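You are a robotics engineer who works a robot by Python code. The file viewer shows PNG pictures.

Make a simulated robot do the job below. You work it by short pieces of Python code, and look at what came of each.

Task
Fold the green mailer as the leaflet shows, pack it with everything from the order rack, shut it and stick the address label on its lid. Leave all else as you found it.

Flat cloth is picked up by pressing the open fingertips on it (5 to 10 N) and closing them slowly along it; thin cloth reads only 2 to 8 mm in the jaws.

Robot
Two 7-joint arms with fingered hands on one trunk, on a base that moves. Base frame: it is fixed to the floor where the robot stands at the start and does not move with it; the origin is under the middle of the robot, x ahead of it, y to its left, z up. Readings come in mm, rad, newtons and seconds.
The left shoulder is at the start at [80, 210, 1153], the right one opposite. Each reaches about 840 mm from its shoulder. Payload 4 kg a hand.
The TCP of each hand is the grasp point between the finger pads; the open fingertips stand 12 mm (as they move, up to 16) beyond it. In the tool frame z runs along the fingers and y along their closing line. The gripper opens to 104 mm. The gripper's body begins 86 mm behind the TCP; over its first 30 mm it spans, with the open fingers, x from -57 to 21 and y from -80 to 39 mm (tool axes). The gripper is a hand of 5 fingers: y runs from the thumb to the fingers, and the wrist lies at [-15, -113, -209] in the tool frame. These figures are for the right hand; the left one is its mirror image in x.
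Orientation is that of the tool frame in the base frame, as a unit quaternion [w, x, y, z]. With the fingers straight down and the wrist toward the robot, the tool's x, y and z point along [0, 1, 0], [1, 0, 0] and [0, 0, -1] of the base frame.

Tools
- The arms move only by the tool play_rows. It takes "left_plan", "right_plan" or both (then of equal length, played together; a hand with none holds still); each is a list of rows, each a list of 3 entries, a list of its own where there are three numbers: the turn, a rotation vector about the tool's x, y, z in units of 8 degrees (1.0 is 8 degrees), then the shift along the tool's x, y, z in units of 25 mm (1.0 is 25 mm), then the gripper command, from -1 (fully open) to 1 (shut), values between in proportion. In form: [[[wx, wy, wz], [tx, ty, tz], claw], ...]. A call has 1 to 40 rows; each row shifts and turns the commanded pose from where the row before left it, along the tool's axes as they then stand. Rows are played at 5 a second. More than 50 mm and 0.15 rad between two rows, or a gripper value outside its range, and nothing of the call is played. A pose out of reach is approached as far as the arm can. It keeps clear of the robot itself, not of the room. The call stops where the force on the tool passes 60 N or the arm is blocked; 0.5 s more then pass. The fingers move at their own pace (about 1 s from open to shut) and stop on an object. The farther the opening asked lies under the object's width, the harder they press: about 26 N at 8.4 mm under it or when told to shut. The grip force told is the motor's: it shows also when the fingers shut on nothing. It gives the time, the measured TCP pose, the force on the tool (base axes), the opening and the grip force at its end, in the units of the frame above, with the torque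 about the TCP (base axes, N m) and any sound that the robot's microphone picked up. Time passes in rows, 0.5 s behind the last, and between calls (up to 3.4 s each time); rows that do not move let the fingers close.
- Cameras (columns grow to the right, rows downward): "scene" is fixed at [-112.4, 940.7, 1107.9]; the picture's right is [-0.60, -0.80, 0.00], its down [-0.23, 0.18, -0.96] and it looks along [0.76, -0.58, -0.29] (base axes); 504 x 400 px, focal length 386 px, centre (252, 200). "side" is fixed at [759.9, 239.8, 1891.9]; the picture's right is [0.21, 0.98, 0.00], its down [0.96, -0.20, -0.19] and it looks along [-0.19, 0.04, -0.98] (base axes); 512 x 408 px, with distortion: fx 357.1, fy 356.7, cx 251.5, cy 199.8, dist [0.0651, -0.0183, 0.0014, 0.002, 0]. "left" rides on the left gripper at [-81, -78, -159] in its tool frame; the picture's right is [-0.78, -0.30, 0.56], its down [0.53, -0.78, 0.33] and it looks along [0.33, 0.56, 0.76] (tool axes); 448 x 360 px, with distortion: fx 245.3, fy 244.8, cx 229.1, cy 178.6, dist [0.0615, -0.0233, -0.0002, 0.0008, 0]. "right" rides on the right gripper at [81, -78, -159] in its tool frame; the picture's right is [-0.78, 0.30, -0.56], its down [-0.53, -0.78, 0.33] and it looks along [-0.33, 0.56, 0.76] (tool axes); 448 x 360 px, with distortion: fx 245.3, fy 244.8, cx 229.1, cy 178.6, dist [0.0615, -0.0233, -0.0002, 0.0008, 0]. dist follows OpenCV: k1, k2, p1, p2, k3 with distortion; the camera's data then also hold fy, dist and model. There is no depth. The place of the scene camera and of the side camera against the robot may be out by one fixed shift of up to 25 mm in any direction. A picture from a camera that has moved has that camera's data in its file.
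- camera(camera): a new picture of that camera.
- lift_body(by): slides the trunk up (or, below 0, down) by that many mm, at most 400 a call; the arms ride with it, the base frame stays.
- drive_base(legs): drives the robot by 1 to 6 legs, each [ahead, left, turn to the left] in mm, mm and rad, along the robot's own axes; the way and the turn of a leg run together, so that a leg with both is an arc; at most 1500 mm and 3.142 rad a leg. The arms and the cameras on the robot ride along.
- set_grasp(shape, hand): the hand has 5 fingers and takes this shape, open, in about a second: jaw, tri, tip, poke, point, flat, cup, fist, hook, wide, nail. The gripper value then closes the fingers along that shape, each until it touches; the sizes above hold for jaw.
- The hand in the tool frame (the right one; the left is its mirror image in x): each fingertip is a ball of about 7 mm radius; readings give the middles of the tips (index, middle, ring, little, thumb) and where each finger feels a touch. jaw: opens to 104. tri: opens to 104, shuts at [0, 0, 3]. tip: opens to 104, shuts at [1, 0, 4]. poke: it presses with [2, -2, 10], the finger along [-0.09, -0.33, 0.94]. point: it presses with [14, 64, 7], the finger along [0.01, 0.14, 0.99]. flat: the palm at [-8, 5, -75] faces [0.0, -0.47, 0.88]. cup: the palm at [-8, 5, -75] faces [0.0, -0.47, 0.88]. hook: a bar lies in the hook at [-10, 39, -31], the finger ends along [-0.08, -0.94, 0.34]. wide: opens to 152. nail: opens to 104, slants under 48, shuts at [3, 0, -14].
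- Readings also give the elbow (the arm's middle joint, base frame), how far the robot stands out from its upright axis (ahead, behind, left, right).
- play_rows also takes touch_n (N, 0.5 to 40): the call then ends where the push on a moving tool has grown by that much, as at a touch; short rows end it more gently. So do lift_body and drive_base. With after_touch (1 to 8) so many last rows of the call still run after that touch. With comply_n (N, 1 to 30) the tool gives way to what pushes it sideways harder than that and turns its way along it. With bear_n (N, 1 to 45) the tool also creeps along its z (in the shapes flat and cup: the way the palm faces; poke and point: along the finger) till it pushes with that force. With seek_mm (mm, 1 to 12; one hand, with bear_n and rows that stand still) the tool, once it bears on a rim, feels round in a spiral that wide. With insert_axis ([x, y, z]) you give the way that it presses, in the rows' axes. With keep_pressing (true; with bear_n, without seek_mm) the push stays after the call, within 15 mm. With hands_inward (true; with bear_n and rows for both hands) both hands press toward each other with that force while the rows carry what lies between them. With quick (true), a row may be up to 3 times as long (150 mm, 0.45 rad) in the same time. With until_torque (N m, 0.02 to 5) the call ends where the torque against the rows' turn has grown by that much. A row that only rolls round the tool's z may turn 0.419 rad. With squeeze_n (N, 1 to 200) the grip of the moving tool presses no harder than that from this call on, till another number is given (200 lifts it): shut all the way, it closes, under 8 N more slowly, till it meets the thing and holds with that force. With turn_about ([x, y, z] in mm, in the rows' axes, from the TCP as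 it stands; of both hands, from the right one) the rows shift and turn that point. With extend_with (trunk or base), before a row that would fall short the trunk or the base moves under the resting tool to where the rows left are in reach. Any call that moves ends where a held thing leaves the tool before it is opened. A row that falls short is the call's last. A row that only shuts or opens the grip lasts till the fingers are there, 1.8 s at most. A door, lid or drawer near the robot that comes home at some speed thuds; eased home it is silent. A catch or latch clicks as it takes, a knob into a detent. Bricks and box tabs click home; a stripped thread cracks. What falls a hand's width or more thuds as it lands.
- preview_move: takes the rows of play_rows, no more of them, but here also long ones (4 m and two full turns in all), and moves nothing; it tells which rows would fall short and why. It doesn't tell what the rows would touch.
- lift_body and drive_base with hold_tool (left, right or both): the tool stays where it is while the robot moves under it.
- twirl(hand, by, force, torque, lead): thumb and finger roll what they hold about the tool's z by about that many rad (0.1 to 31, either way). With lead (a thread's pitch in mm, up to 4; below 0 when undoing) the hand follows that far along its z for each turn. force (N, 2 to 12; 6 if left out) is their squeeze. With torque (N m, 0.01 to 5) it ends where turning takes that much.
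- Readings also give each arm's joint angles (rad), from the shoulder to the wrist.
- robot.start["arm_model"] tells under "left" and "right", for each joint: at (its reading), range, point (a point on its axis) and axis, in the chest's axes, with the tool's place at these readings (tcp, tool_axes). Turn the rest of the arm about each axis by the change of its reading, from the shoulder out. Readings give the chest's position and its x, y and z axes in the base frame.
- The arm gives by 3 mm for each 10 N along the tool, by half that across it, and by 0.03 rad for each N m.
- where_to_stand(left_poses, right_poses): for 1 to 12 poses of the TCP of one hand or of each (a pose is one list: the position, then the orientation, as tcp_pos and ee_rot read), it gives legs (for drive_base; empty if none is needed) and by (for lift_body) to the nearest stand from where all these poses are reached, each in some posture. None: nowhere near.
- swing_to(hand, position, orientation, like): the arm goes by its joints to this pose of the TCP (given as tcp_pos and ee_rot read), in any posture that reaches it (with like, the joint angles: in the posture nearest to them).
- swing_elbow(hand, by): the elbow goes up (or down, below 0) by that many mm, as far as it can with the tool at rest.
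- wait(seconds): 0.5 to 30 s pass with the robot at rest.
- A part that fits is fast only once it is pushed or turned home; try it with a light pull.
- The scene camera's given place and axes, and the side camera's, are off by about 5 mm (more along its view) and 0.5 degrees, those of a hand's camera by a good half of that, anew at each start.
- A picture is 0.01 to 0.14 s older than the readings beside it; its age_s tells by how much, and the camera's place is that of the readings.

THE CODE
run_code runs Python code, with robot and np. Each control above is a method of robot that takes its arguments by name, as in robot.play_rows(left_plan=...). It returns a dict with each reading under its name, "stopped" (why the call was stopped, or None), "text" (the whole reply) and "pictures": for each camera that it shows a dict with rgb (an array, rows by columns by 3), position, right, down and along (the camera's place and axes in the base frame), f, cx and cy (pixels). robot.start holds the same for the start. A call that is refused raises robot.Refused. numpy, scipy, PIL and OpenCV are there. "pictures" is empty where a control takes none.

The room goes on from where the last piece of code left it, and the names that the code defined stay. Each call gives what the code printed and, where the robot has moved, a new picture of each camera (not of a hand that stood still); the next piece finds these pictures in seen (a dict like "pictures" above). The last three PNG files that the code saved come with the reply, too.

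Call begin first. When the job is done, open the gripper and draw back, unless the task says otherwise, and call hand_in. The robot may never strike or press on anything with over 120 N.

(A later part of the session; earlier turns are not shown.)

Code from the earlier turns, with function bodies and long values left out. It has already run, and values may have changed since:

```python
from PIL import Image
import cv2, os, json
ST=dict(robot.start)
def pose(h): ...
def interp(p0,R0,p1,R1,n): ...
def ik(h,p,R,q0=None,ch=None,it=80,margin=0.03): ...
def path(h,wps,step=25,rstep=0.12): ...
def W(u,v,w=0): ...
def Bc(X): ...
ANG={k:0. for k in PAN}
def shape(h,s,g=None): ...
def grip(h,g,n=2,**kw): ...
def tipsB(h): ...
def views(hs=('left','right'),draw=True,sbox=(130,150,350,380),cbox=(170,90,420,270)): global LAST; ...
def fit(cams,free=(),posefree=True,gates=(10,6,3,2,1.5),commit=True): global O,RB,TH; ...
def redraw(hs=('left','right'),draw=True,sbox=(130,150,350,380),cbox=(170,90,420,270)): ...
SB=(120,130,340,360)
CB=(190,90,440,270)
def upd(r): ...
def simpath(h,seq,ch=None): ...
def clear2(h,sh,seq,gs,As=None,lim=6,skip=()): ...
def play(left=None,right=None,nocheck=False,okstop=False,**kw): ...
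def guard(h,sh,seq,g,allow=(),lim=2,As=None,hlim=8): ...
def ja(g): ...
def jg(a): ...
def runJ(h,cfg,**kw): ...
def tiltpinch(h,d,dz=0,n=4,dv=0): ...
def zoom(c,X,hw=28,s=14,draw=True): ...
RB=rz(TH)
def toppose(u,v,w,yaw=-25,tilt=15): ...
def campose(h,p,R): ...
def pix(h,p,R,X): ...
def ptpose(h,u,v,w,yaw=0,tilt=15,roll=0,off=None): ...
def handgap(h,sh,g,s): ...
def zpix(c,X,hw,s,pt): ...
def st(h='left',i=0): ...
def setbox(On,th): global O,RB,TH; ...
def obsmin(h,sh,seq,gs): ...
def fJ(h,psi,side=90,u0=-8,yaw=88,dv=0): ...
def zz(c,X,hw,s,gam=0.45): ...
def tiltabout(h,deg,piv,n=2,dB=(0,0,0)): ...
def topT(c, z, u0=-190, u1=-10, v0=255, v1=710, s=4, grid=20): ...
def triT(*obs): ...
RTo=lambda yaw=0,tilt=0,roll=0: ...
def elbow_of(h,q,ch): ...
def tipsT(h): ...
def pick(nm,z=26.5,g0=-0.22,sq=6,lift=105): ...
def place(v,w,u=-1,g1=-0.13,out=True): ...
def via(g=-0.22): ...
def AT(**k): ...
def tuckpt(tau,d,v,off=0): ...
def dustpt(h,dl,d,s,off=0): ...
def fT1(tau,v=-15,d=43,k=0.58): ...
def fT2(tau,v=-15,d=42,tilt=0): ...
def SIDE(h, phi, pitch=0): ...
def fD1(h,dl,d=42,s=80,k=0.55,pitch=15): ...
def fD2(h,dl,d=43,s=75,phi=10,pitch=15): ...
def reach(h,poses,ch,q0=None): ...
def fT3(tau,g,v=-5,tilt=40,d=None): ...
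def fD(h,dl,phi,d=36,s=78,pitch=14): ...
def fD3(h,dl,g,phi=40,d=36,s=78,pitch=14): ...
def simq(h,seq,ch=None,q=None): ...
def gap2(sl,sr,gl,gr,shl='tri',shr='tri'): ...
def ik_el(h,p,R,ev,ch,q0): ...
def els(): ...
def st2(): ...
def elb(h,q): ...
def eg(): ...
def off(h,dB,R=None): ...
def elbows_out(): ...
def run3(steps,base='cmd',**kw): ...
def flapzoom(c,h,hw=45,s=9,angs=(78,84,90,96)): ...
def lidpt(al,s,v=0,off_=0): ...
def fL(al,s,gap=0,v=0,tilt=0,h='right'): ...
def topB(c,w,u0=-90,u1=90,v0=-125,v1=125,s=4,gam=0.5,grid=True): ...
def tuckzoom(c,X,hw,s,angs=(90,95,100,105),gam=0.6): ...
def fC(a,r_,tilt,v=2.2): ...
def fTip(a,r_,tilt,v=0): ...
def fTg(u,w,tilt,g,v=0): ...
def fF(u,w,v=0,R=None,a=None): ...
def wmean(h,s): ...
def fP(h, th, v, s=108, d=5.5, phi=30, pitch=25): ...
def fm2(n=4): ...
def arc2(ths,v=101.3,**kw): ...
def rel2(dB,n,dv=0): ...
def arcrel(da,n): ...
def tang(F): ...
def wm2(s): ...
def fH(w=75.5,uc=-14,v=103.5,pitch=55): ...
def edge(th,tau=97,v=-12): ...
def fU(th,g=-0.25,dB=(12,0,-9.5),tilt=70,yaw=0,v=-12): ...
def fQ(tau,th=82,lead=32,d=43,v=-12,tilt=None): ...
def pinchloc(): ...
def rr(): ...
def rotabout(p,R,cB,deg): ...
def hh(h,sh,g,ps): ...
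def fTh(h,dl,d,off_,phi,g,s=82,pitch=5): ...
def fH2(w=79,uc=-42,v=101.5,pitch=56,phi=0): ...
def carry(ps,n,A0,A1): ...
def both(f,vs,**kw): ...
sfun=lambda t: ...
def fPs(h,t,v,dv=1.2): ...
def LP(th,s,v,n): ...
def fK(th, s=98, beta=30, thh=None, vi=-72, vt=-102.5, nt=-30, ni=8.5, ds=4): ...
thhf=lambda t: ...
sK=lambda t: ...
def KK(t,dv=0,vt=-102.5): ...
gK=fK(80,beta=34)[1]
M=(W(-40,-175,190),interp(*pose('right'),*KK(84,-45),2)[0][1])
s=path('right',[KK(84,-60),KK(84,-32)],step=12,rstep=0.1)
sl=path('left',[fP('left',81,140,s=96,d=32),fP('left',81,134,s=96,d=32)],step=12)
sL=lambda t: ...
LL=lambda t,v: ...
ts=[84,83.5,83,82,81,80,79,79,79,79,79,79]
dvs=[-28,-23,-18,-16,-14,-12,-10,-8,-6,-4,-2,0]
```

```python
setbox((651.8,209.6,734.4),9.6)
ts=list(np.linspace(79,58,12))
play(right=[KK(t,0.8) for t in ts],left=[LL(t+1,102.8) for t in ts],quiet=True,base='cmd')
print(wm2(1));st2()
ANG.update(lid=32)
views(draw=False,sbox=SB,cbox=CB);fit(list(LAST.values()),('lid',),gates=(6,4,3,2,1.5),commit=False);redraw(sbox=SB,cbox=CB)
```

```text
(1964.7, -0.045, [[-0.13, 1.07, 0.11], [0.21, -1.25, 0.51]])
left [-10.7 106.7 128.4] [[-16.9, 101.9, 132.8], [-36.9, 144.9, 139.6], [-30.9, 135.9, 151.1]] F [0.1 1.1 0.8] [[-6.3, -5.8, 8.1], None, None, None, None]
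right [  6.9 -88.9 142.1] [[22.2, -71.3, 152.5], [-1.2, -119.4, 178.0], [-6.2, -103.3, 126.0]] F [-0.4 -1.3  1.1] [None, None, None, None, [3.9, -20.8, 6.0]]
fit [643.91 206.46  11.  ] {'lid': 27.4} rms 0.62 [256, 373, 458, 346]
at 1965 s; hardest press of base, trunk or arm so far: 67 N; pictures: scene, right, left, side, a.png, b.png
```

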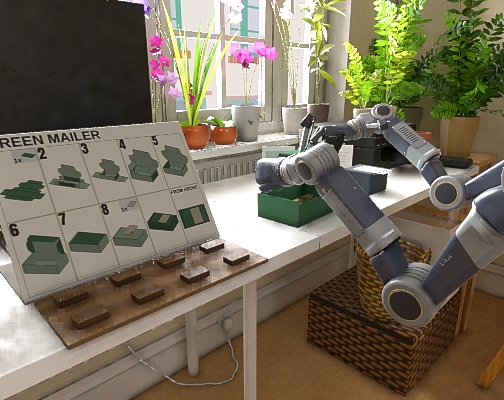

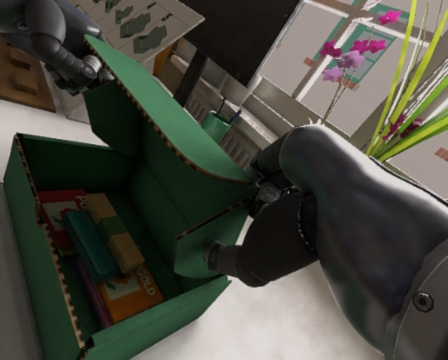

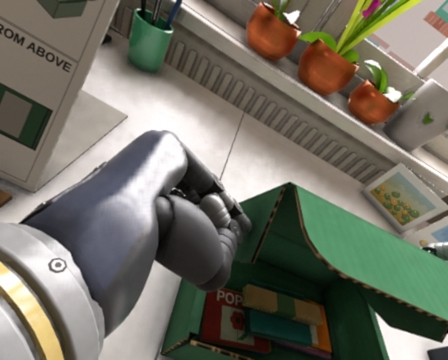

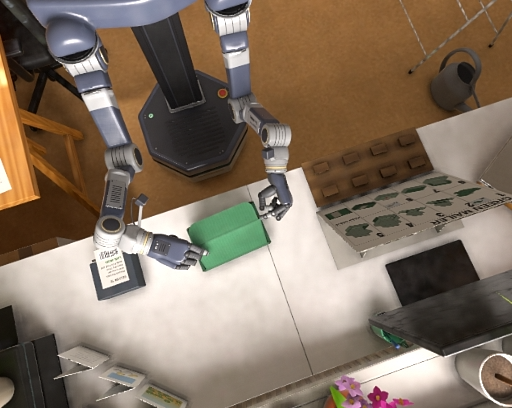

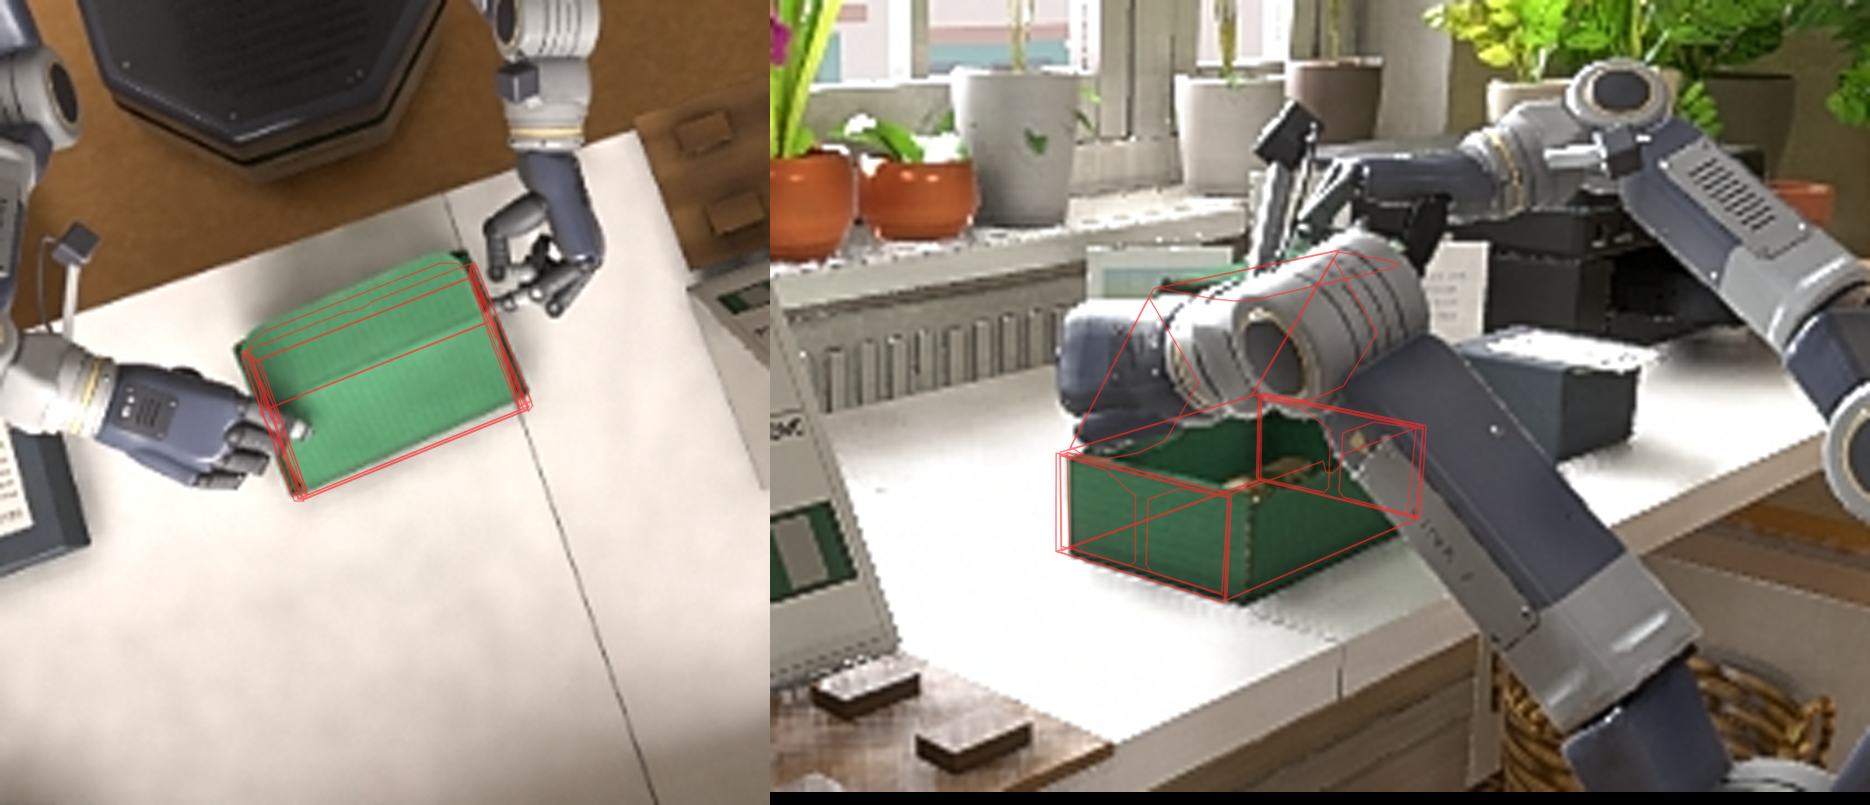

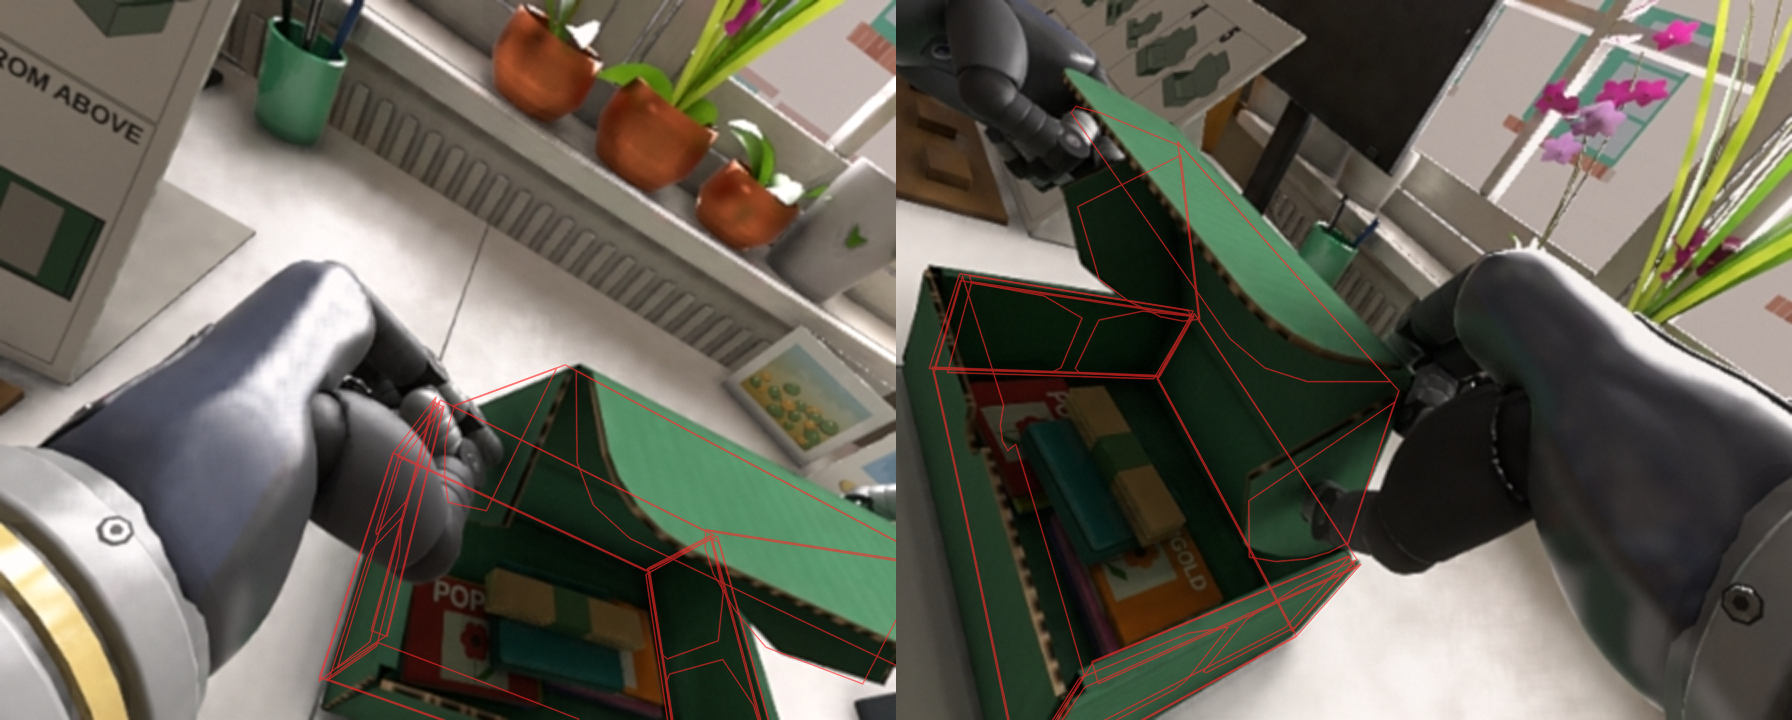

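```python
setbox((643.9,206.8,734.4),10.8);ANG.update(lid=27.4,tuck=57)
def lidco(P,th):
    t=np.radians(th);d=P-[66,0,66];return np.array([-d[0]*np.cos(t)+d[2]*np.sin(t),P[1],d[0]*np.sin(t)+d[2]*np.cos(t)]).round(1)
tr=tipsB('right');print(lidco(tr[0],63.5),lidco(tr[4],63.5),lidco(tipsB('left')[0],63.5))
sK=lambda t:90-(63-t)*0.3
sL=lambda t:89-(63-t)*0.25
for t in (63,): print(Bc(KK(t,0.8)[0]),Bc(pose('right')[0]),Bc(LL(t+1,102.8)[0]),Bc(pose('left')[0]))
ts=list(np.linspace(62,45,10))
play(right=[KK(t,0.8) for t in ts],left=[LL(t+1,103.3) for t in ts],quiet=True,base='cmd')
print(wm2(1));st2()
ANG.update(lid=44)
views(draw=False,sbox=SB,cbox=CB);fit(list(LAST.values()),('lid','tuck'),gates=(6,4,3,2,1.5));redraw(sbox=SB,cbox=CB)
```

```text
[ 93.9 -70.5   5.5] [  83.2 -101.9  -32.4] [ 92.1 103.5 -35.1]
[ 15.52 -88.18 143.84] [ 13.29 -87.75 142.1 ] [ -4.24 106.27 132.27] [ -0.14 108.14 128.4 ]
(1968.3, -0.143, [[-0.27, 1.31, -0.37], [0.76, -0.91, 1.94]])
left [-18.7 106.8 106.1] [[-23.8, 102.5, 109.4], [-45.1, 145.0, 117.4], [-39.1, 136.0, 128.8]] F [ 0.   1.2 -0.3] [[-6.3, -5.6, 8.1], None, None, None, None]
right [ -4.3 -88.5 122.1] [[8.8, -71.7, 133.5], [-16.1, -119.0, 156.9], [-16.4, -103.2, 104.1]] F [0.4 0.2 0.6] [[3.5, 19.9, 5.6], None, None, None, [4.8, -21.0, 7.2]]
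fit [643.02 206.04  11.55] {'lid': 43.2, 'tuck': 47.3} rms 0.61 [340, 280, 302, 274]
at 1968 s; hardest press of base, trunk or arm so far: 67 N; pictures: scene, right, left, side, a.png, b.png
```

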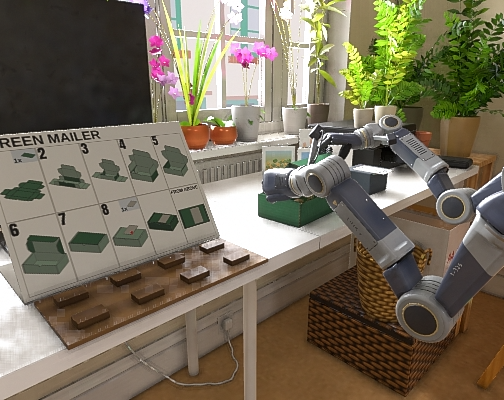

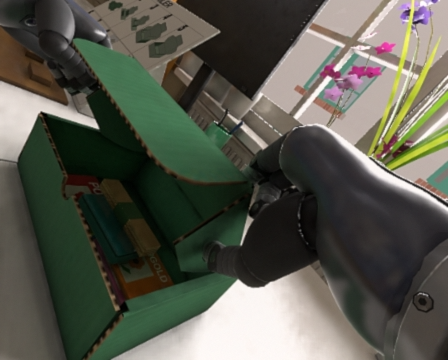

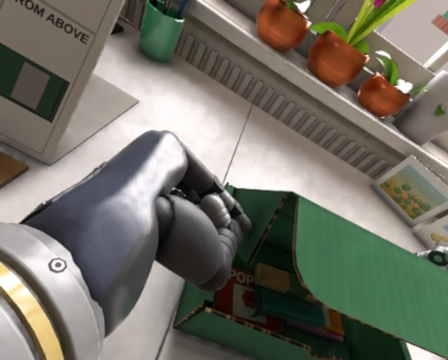

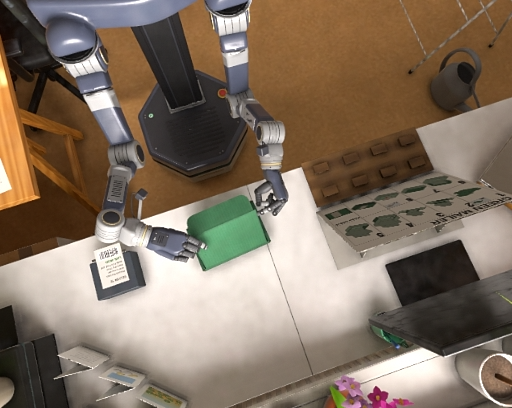

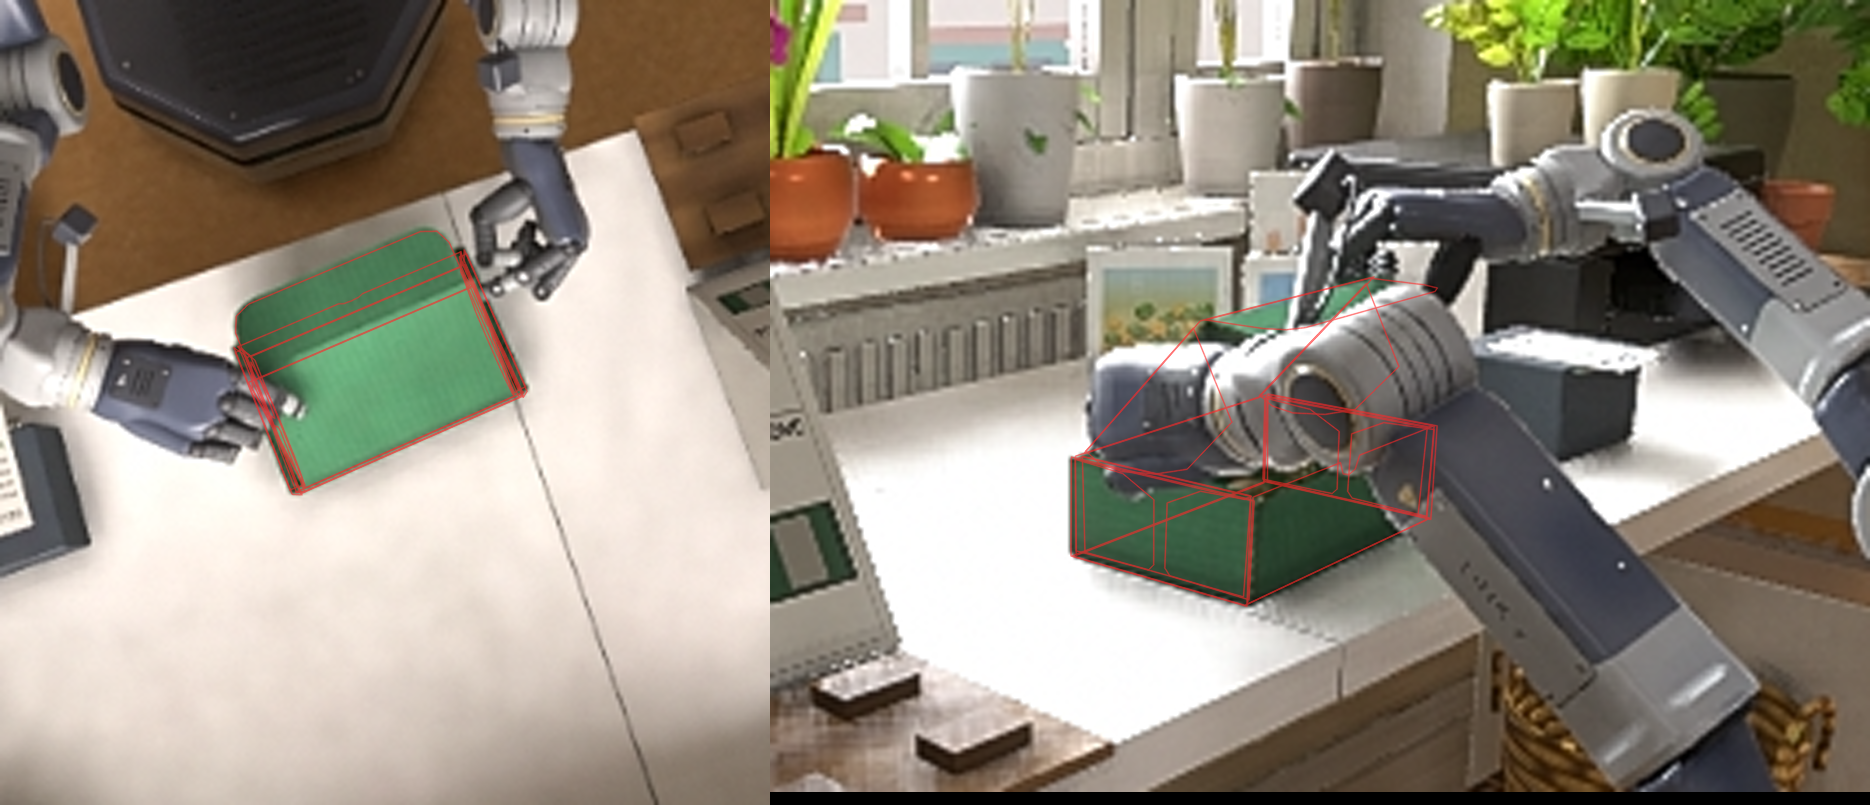

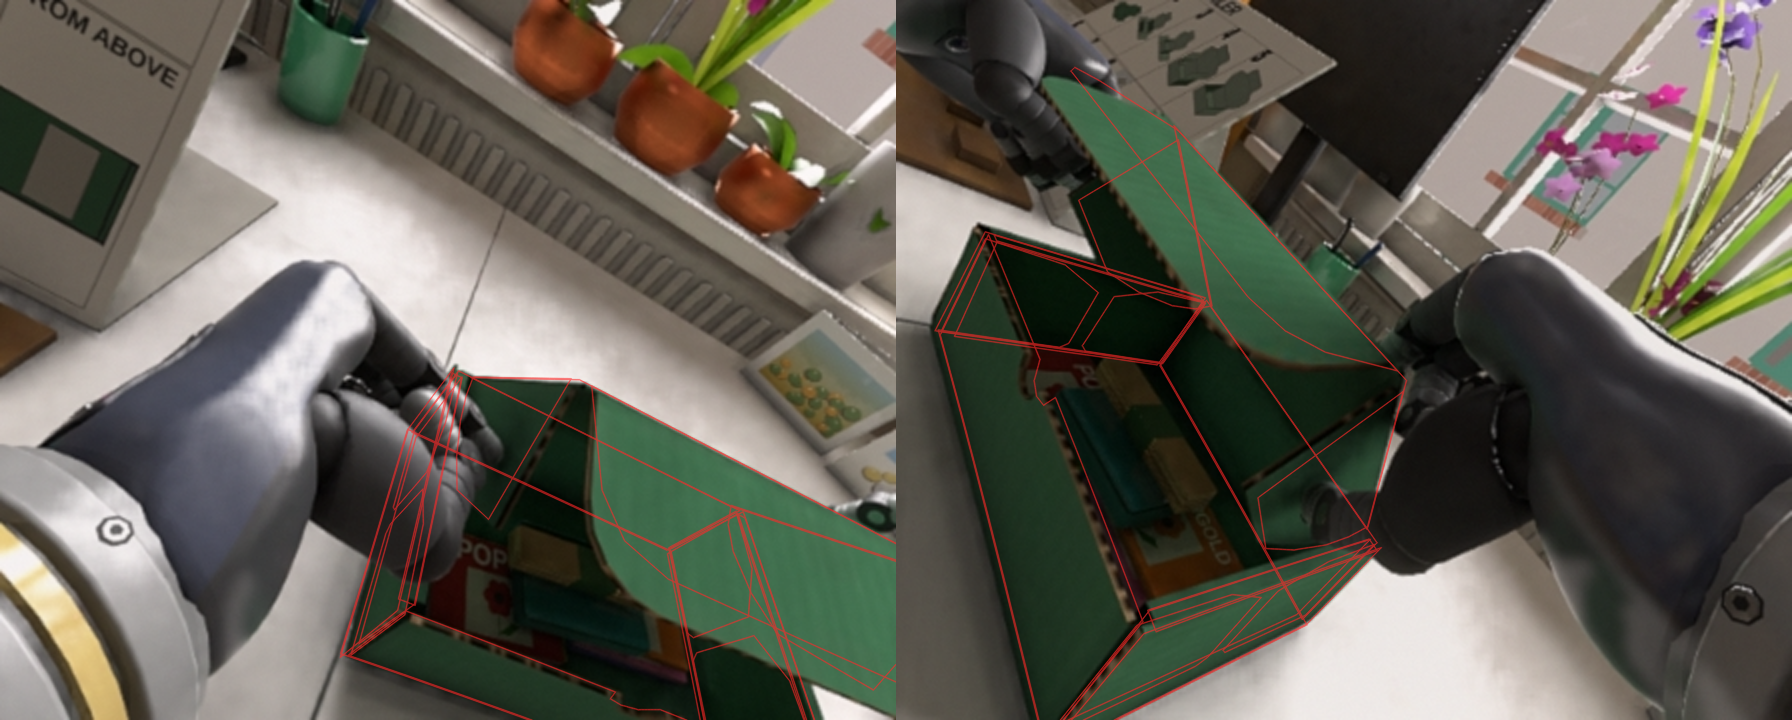

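```python
ANG.update(tuck=57,dustL=89,dustR=89)
play(left=path('left',[off('left',[0,10,0]),off('left',[-20,40,25])],step=6),quiet=True)
pK,RK=pose('right');iK=tipsB('right')[0];print(lidco(iK,47.8))
def KI(th,s=92,v=-78,n=5.5): return (pK+RB@(LP(th,s,v,n)-iK),RK)
s=[KI(47.8,88,-74),KI(47.8,88,-77)]+[KI(t,88,-78) for t in np.linspace(46,28,10)]
guard('right','tip',s,gK,allow=('lid','dustR'),As=[AT(lid=43)]*2+[AT(lid=91-t) for t in np.linspace(46,28,10)]);print(obsmin('right','tip',s,[gK]*len(s)))
play(right=s,quiet=True);print(wm2(1));st2()
ANG['lid']=62
views(draw=False,sbox=SB,cbox=CB);fit(list(LAST.values()),('lid','tuck'),gates=(6,4,3,2,1.5));redraw(sbox=SB,cbox=CB)
```

```text
[ 88.4 -71.4   2.8]
clear right {('tip0', 'lid'): (-2.2, 0), ('thumbtip', 'dustR'): (0.4, 0)}
  hands (209.0, 'tip0', 'tip0', 0)
{'table': (76, 'thumbtip'), 'label': (67, 'wrist'), 'rack': (362, 'tip0'), 'leaflet': (349, 'tip0')}
(1974.5, -0.244, [[0.02, -0.02, 0.18], [0.76, -0.05, 2.14]])
left [-36.4 147.7 128. ] [[-34.5, 144.6, 130.3], [-62.3, 186.3, 139.3], [-56.4, 177.2, 150.7]] F [ 1.  -0.   0.1] None
right [-20.8 -94.6 100.9] [[-6.3, -78.5, 112.4], [-33.2, -125.0, 135.6], [-32.9, -108.9, 83.6]] F [0.5 0.6 1.3] [[1.4, 19.9, 7.4], None, None, None, None]
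fit [643.46 205.81  10.58] {'lid': 61.5, 'tuck': 39.8} rms 0.46 [335, 145, 405, 423]
at 1974 s; hardest press of base, trunk or arm so far: 67 N; pictures: scene, right, left, side, a.png, b.png
```

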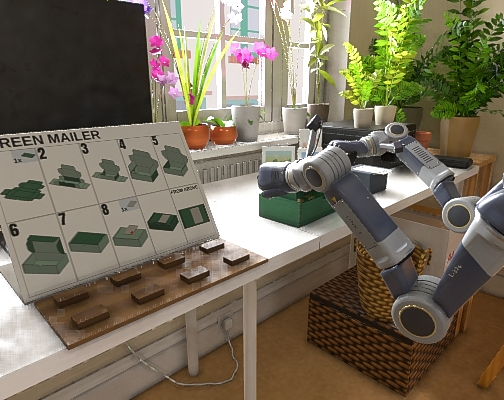

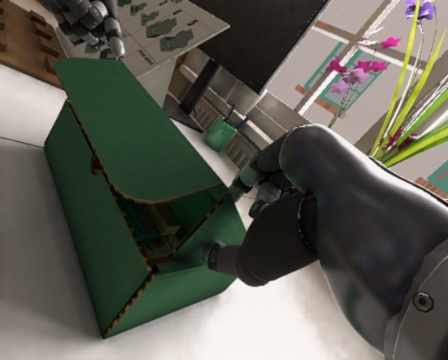

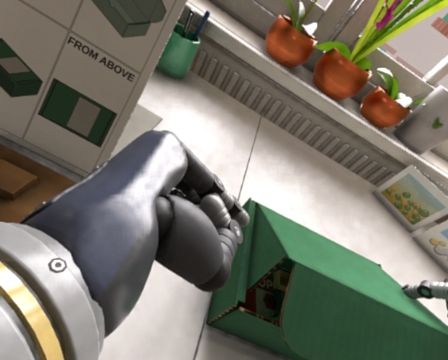

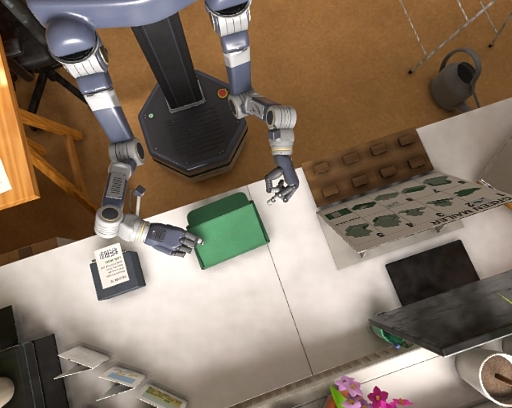

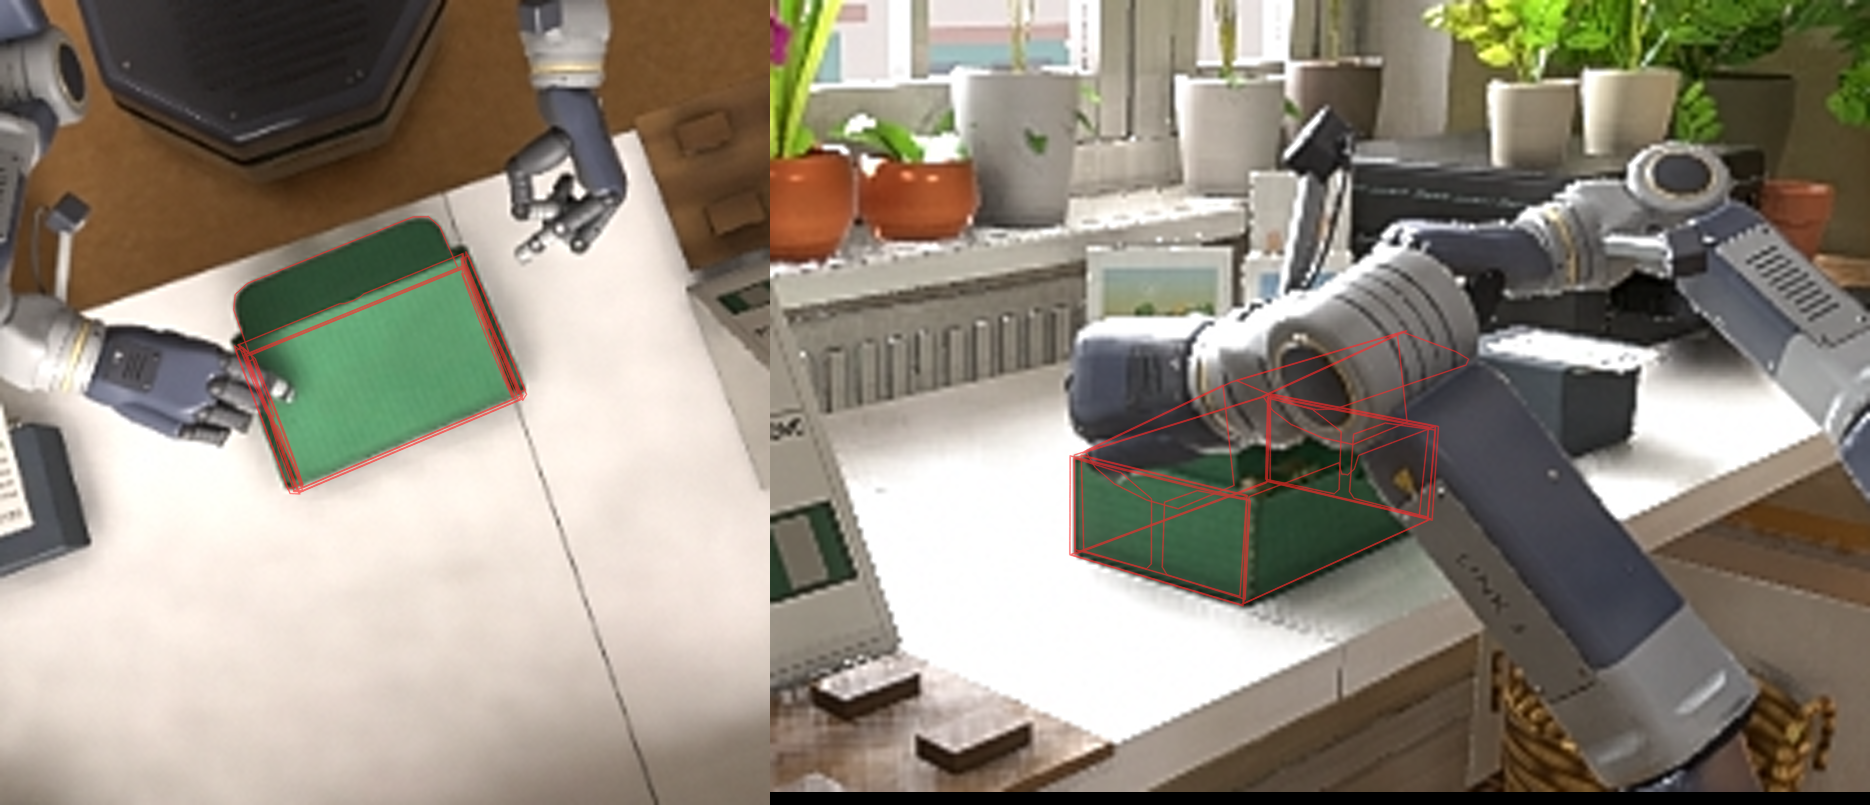

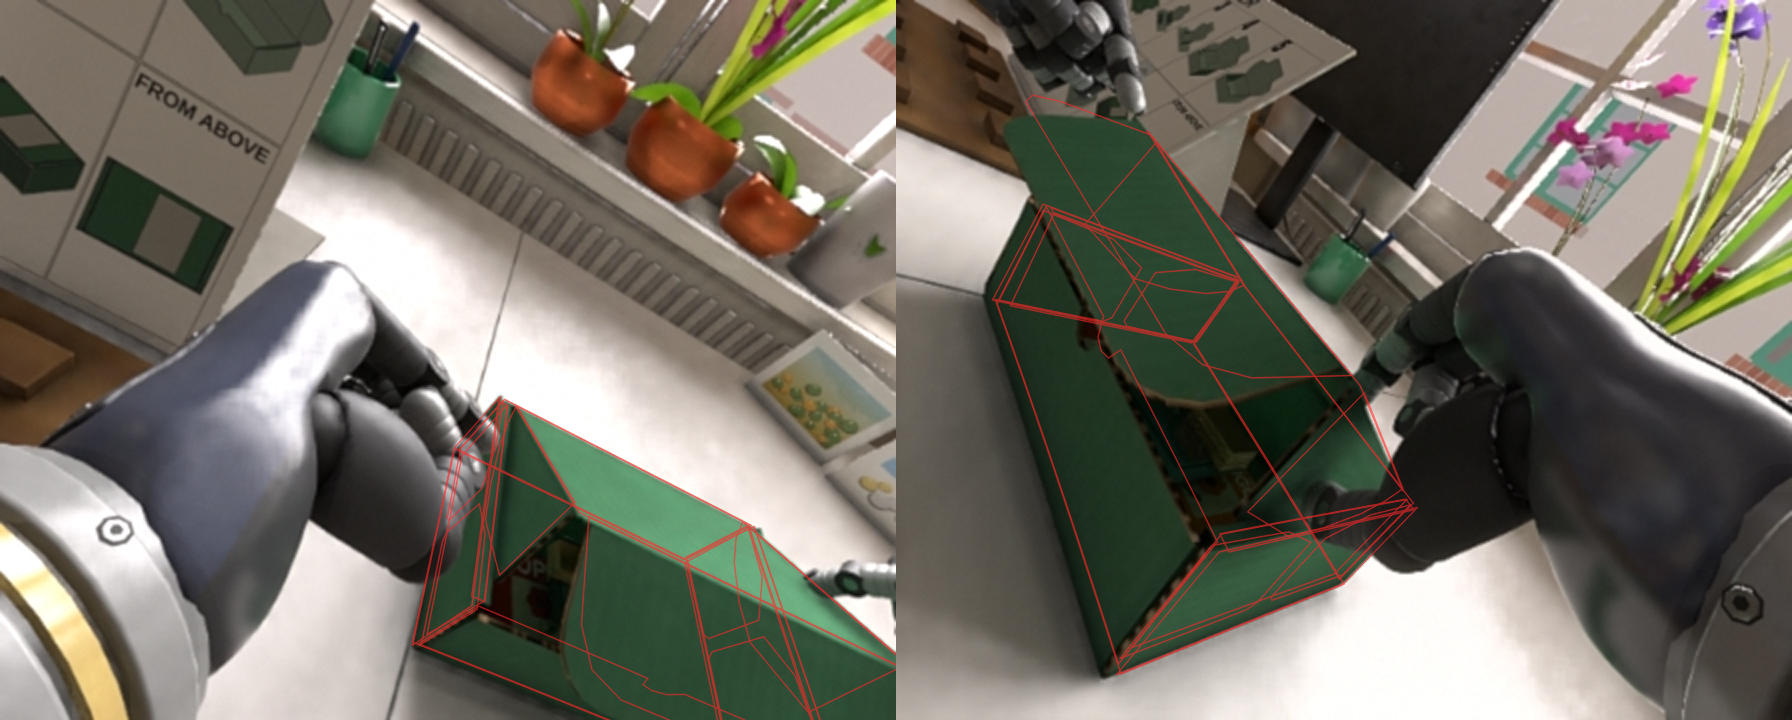

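```python
ANG['tuck']=55
for t in (30,32,35,39):
    play(right=[KI(t,88,-78)]*2,quiet=True,base='cmd');print(t,wmean('right',1),ST.get('right_touch'))
upd(robot.wait(seconds=3))
views(draw=False,sbox=SB,cbox=CB);ANG['lid']=59;fit(list(LAST.values()),('lid',),gates=(6,4,3,2,1.5));redraw(sbox=SB,cbox=CB)
```

```text
30 [ 0.31 -0.42  0.75] [[3.1, 19.8, 6.8], None, None, None, None]
32 [ 0.24 -0.31  0.7 ] [[1.9, 19.6, 6.6], None, None, None, None]
35 [0.13 0.03 0.22] [[3.0, 19.8, 6.8], None, None, None, None]
39 [ 0.2  -0.05 -0.2 ] None
fit [643.53 205.71  10.43] {'lid': 58.9} rms 0.49 [256, 140, 293, 244]
at 1985 s; hardest press of base, trunk or arm so far: 67 N; pictures: scene, right, side, a.png, b.png
```

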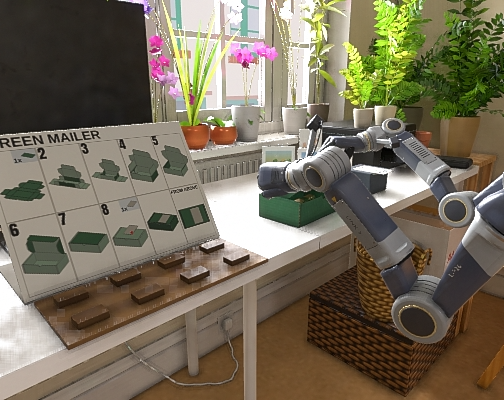

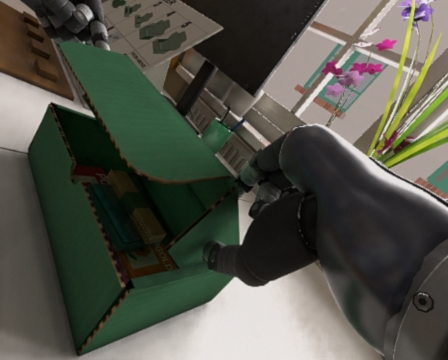

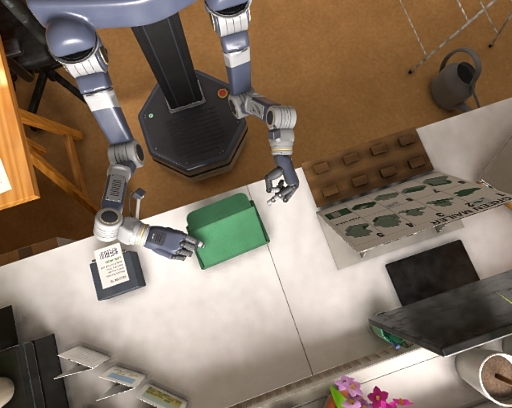

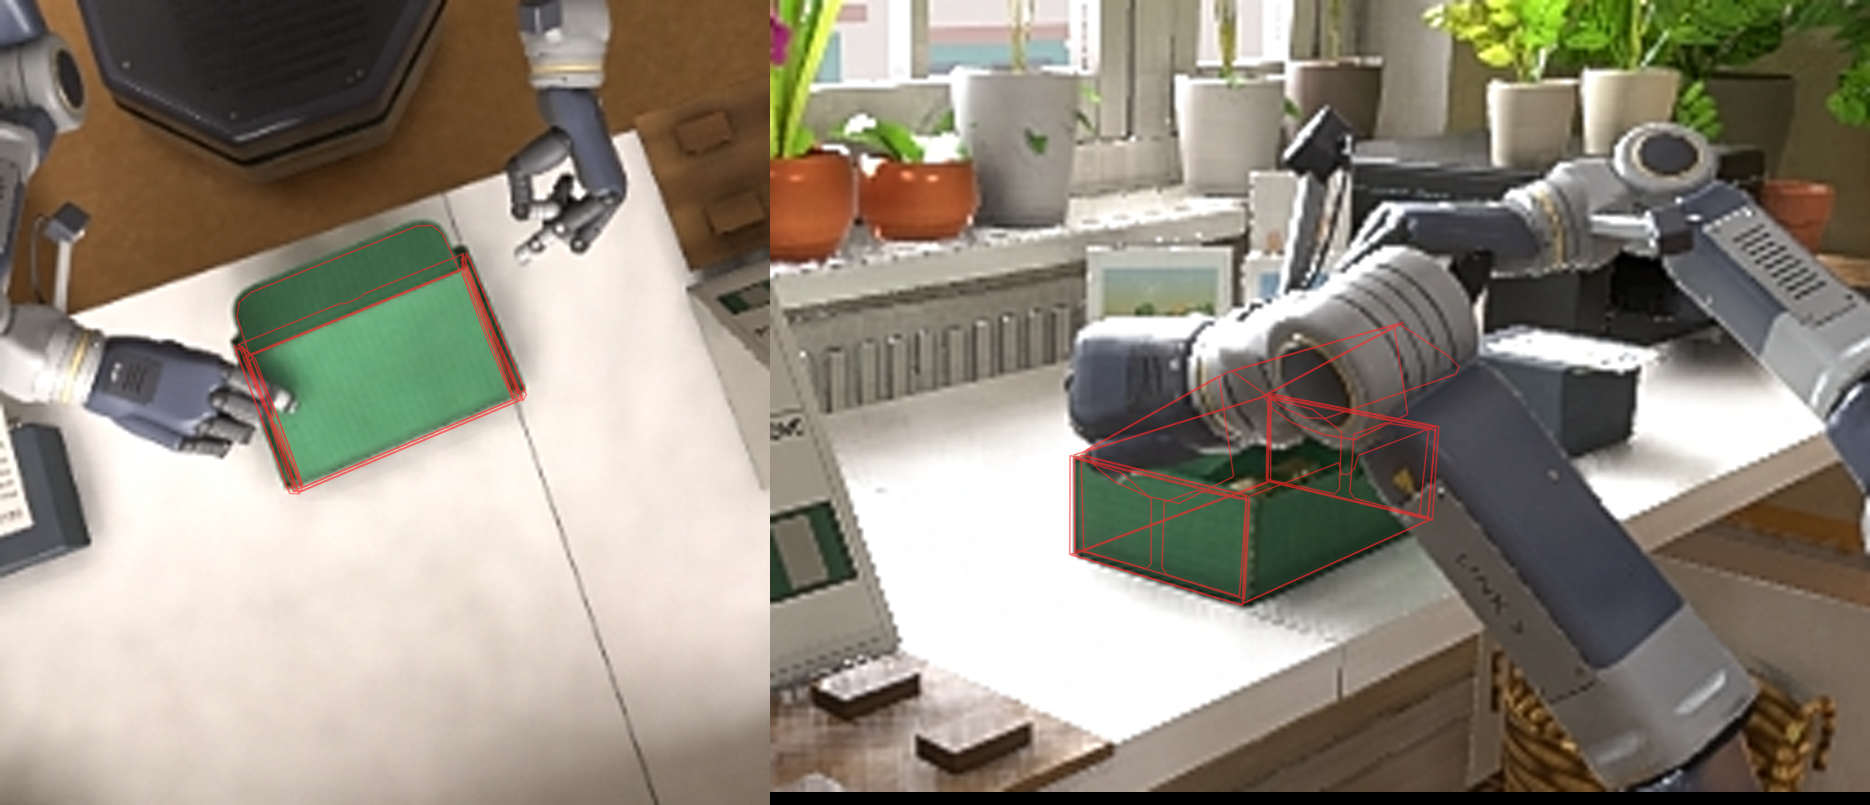

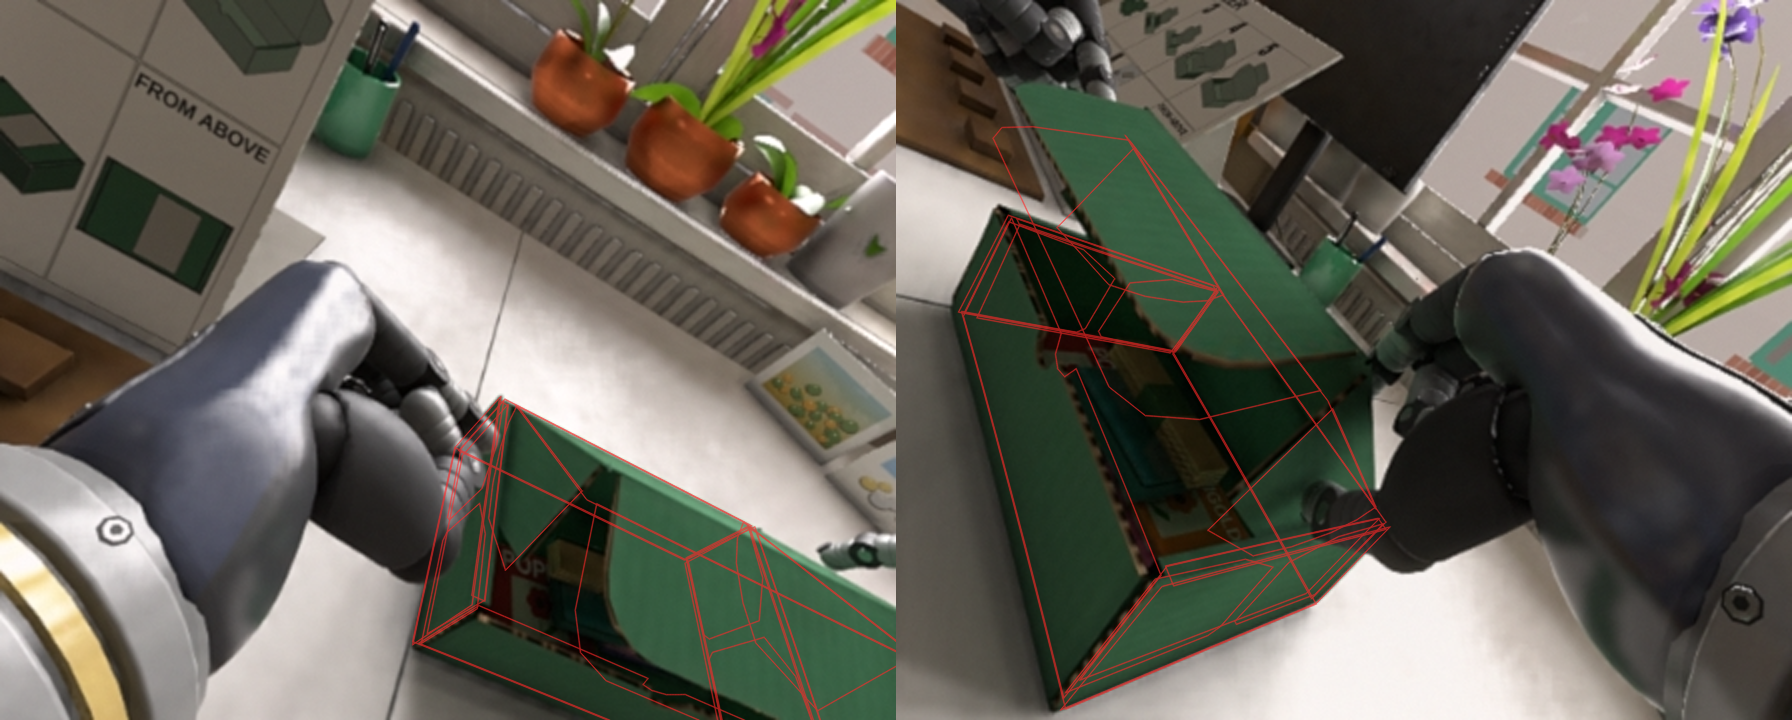

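```python
ANG['lid']=52.5;ANG['tuck']=55
fit([LAST['left'],LAST['right']],('lid','tuck'),gates=(4,3,2,1.5),commit=False)
a=LAST['right']['rgb'].copy();a2=LAST['left']['rgb'].copy()
upd(robot.wait(seconds=20));views(draw=True,sbox=SB,cbox=CB)
fit([LAST['left'],LAST['right']],('lid','tuck'),gates=(4,3,2,1.5),commit=False)
d=np.hstack([np.clip(128+2*(LAST['left']['rgb'].astype(int)-a2),0,255),np.clip(128+2*(LAST['right']['rgb'].astype(int)-a),0,255)]).astype(np.uint8)
Image.fromarray(cv2.resize(d,None,fx=2,fy=2)).save('c.png')
```

```text
fit [643.53 205.67  10.28] {'lid': 50.9, 'tuck': 195.9} rms 0.44 [397, 372]
fit [643.53 205.67  10.26] {'lid': 51.1, 'tuck': 923.0} rms 0.72 [398, 405]
at 2005 s; hardest press of base, trunk or arm so far: 67 N; pictures: scene, side, a.png, b.png, c.png
```

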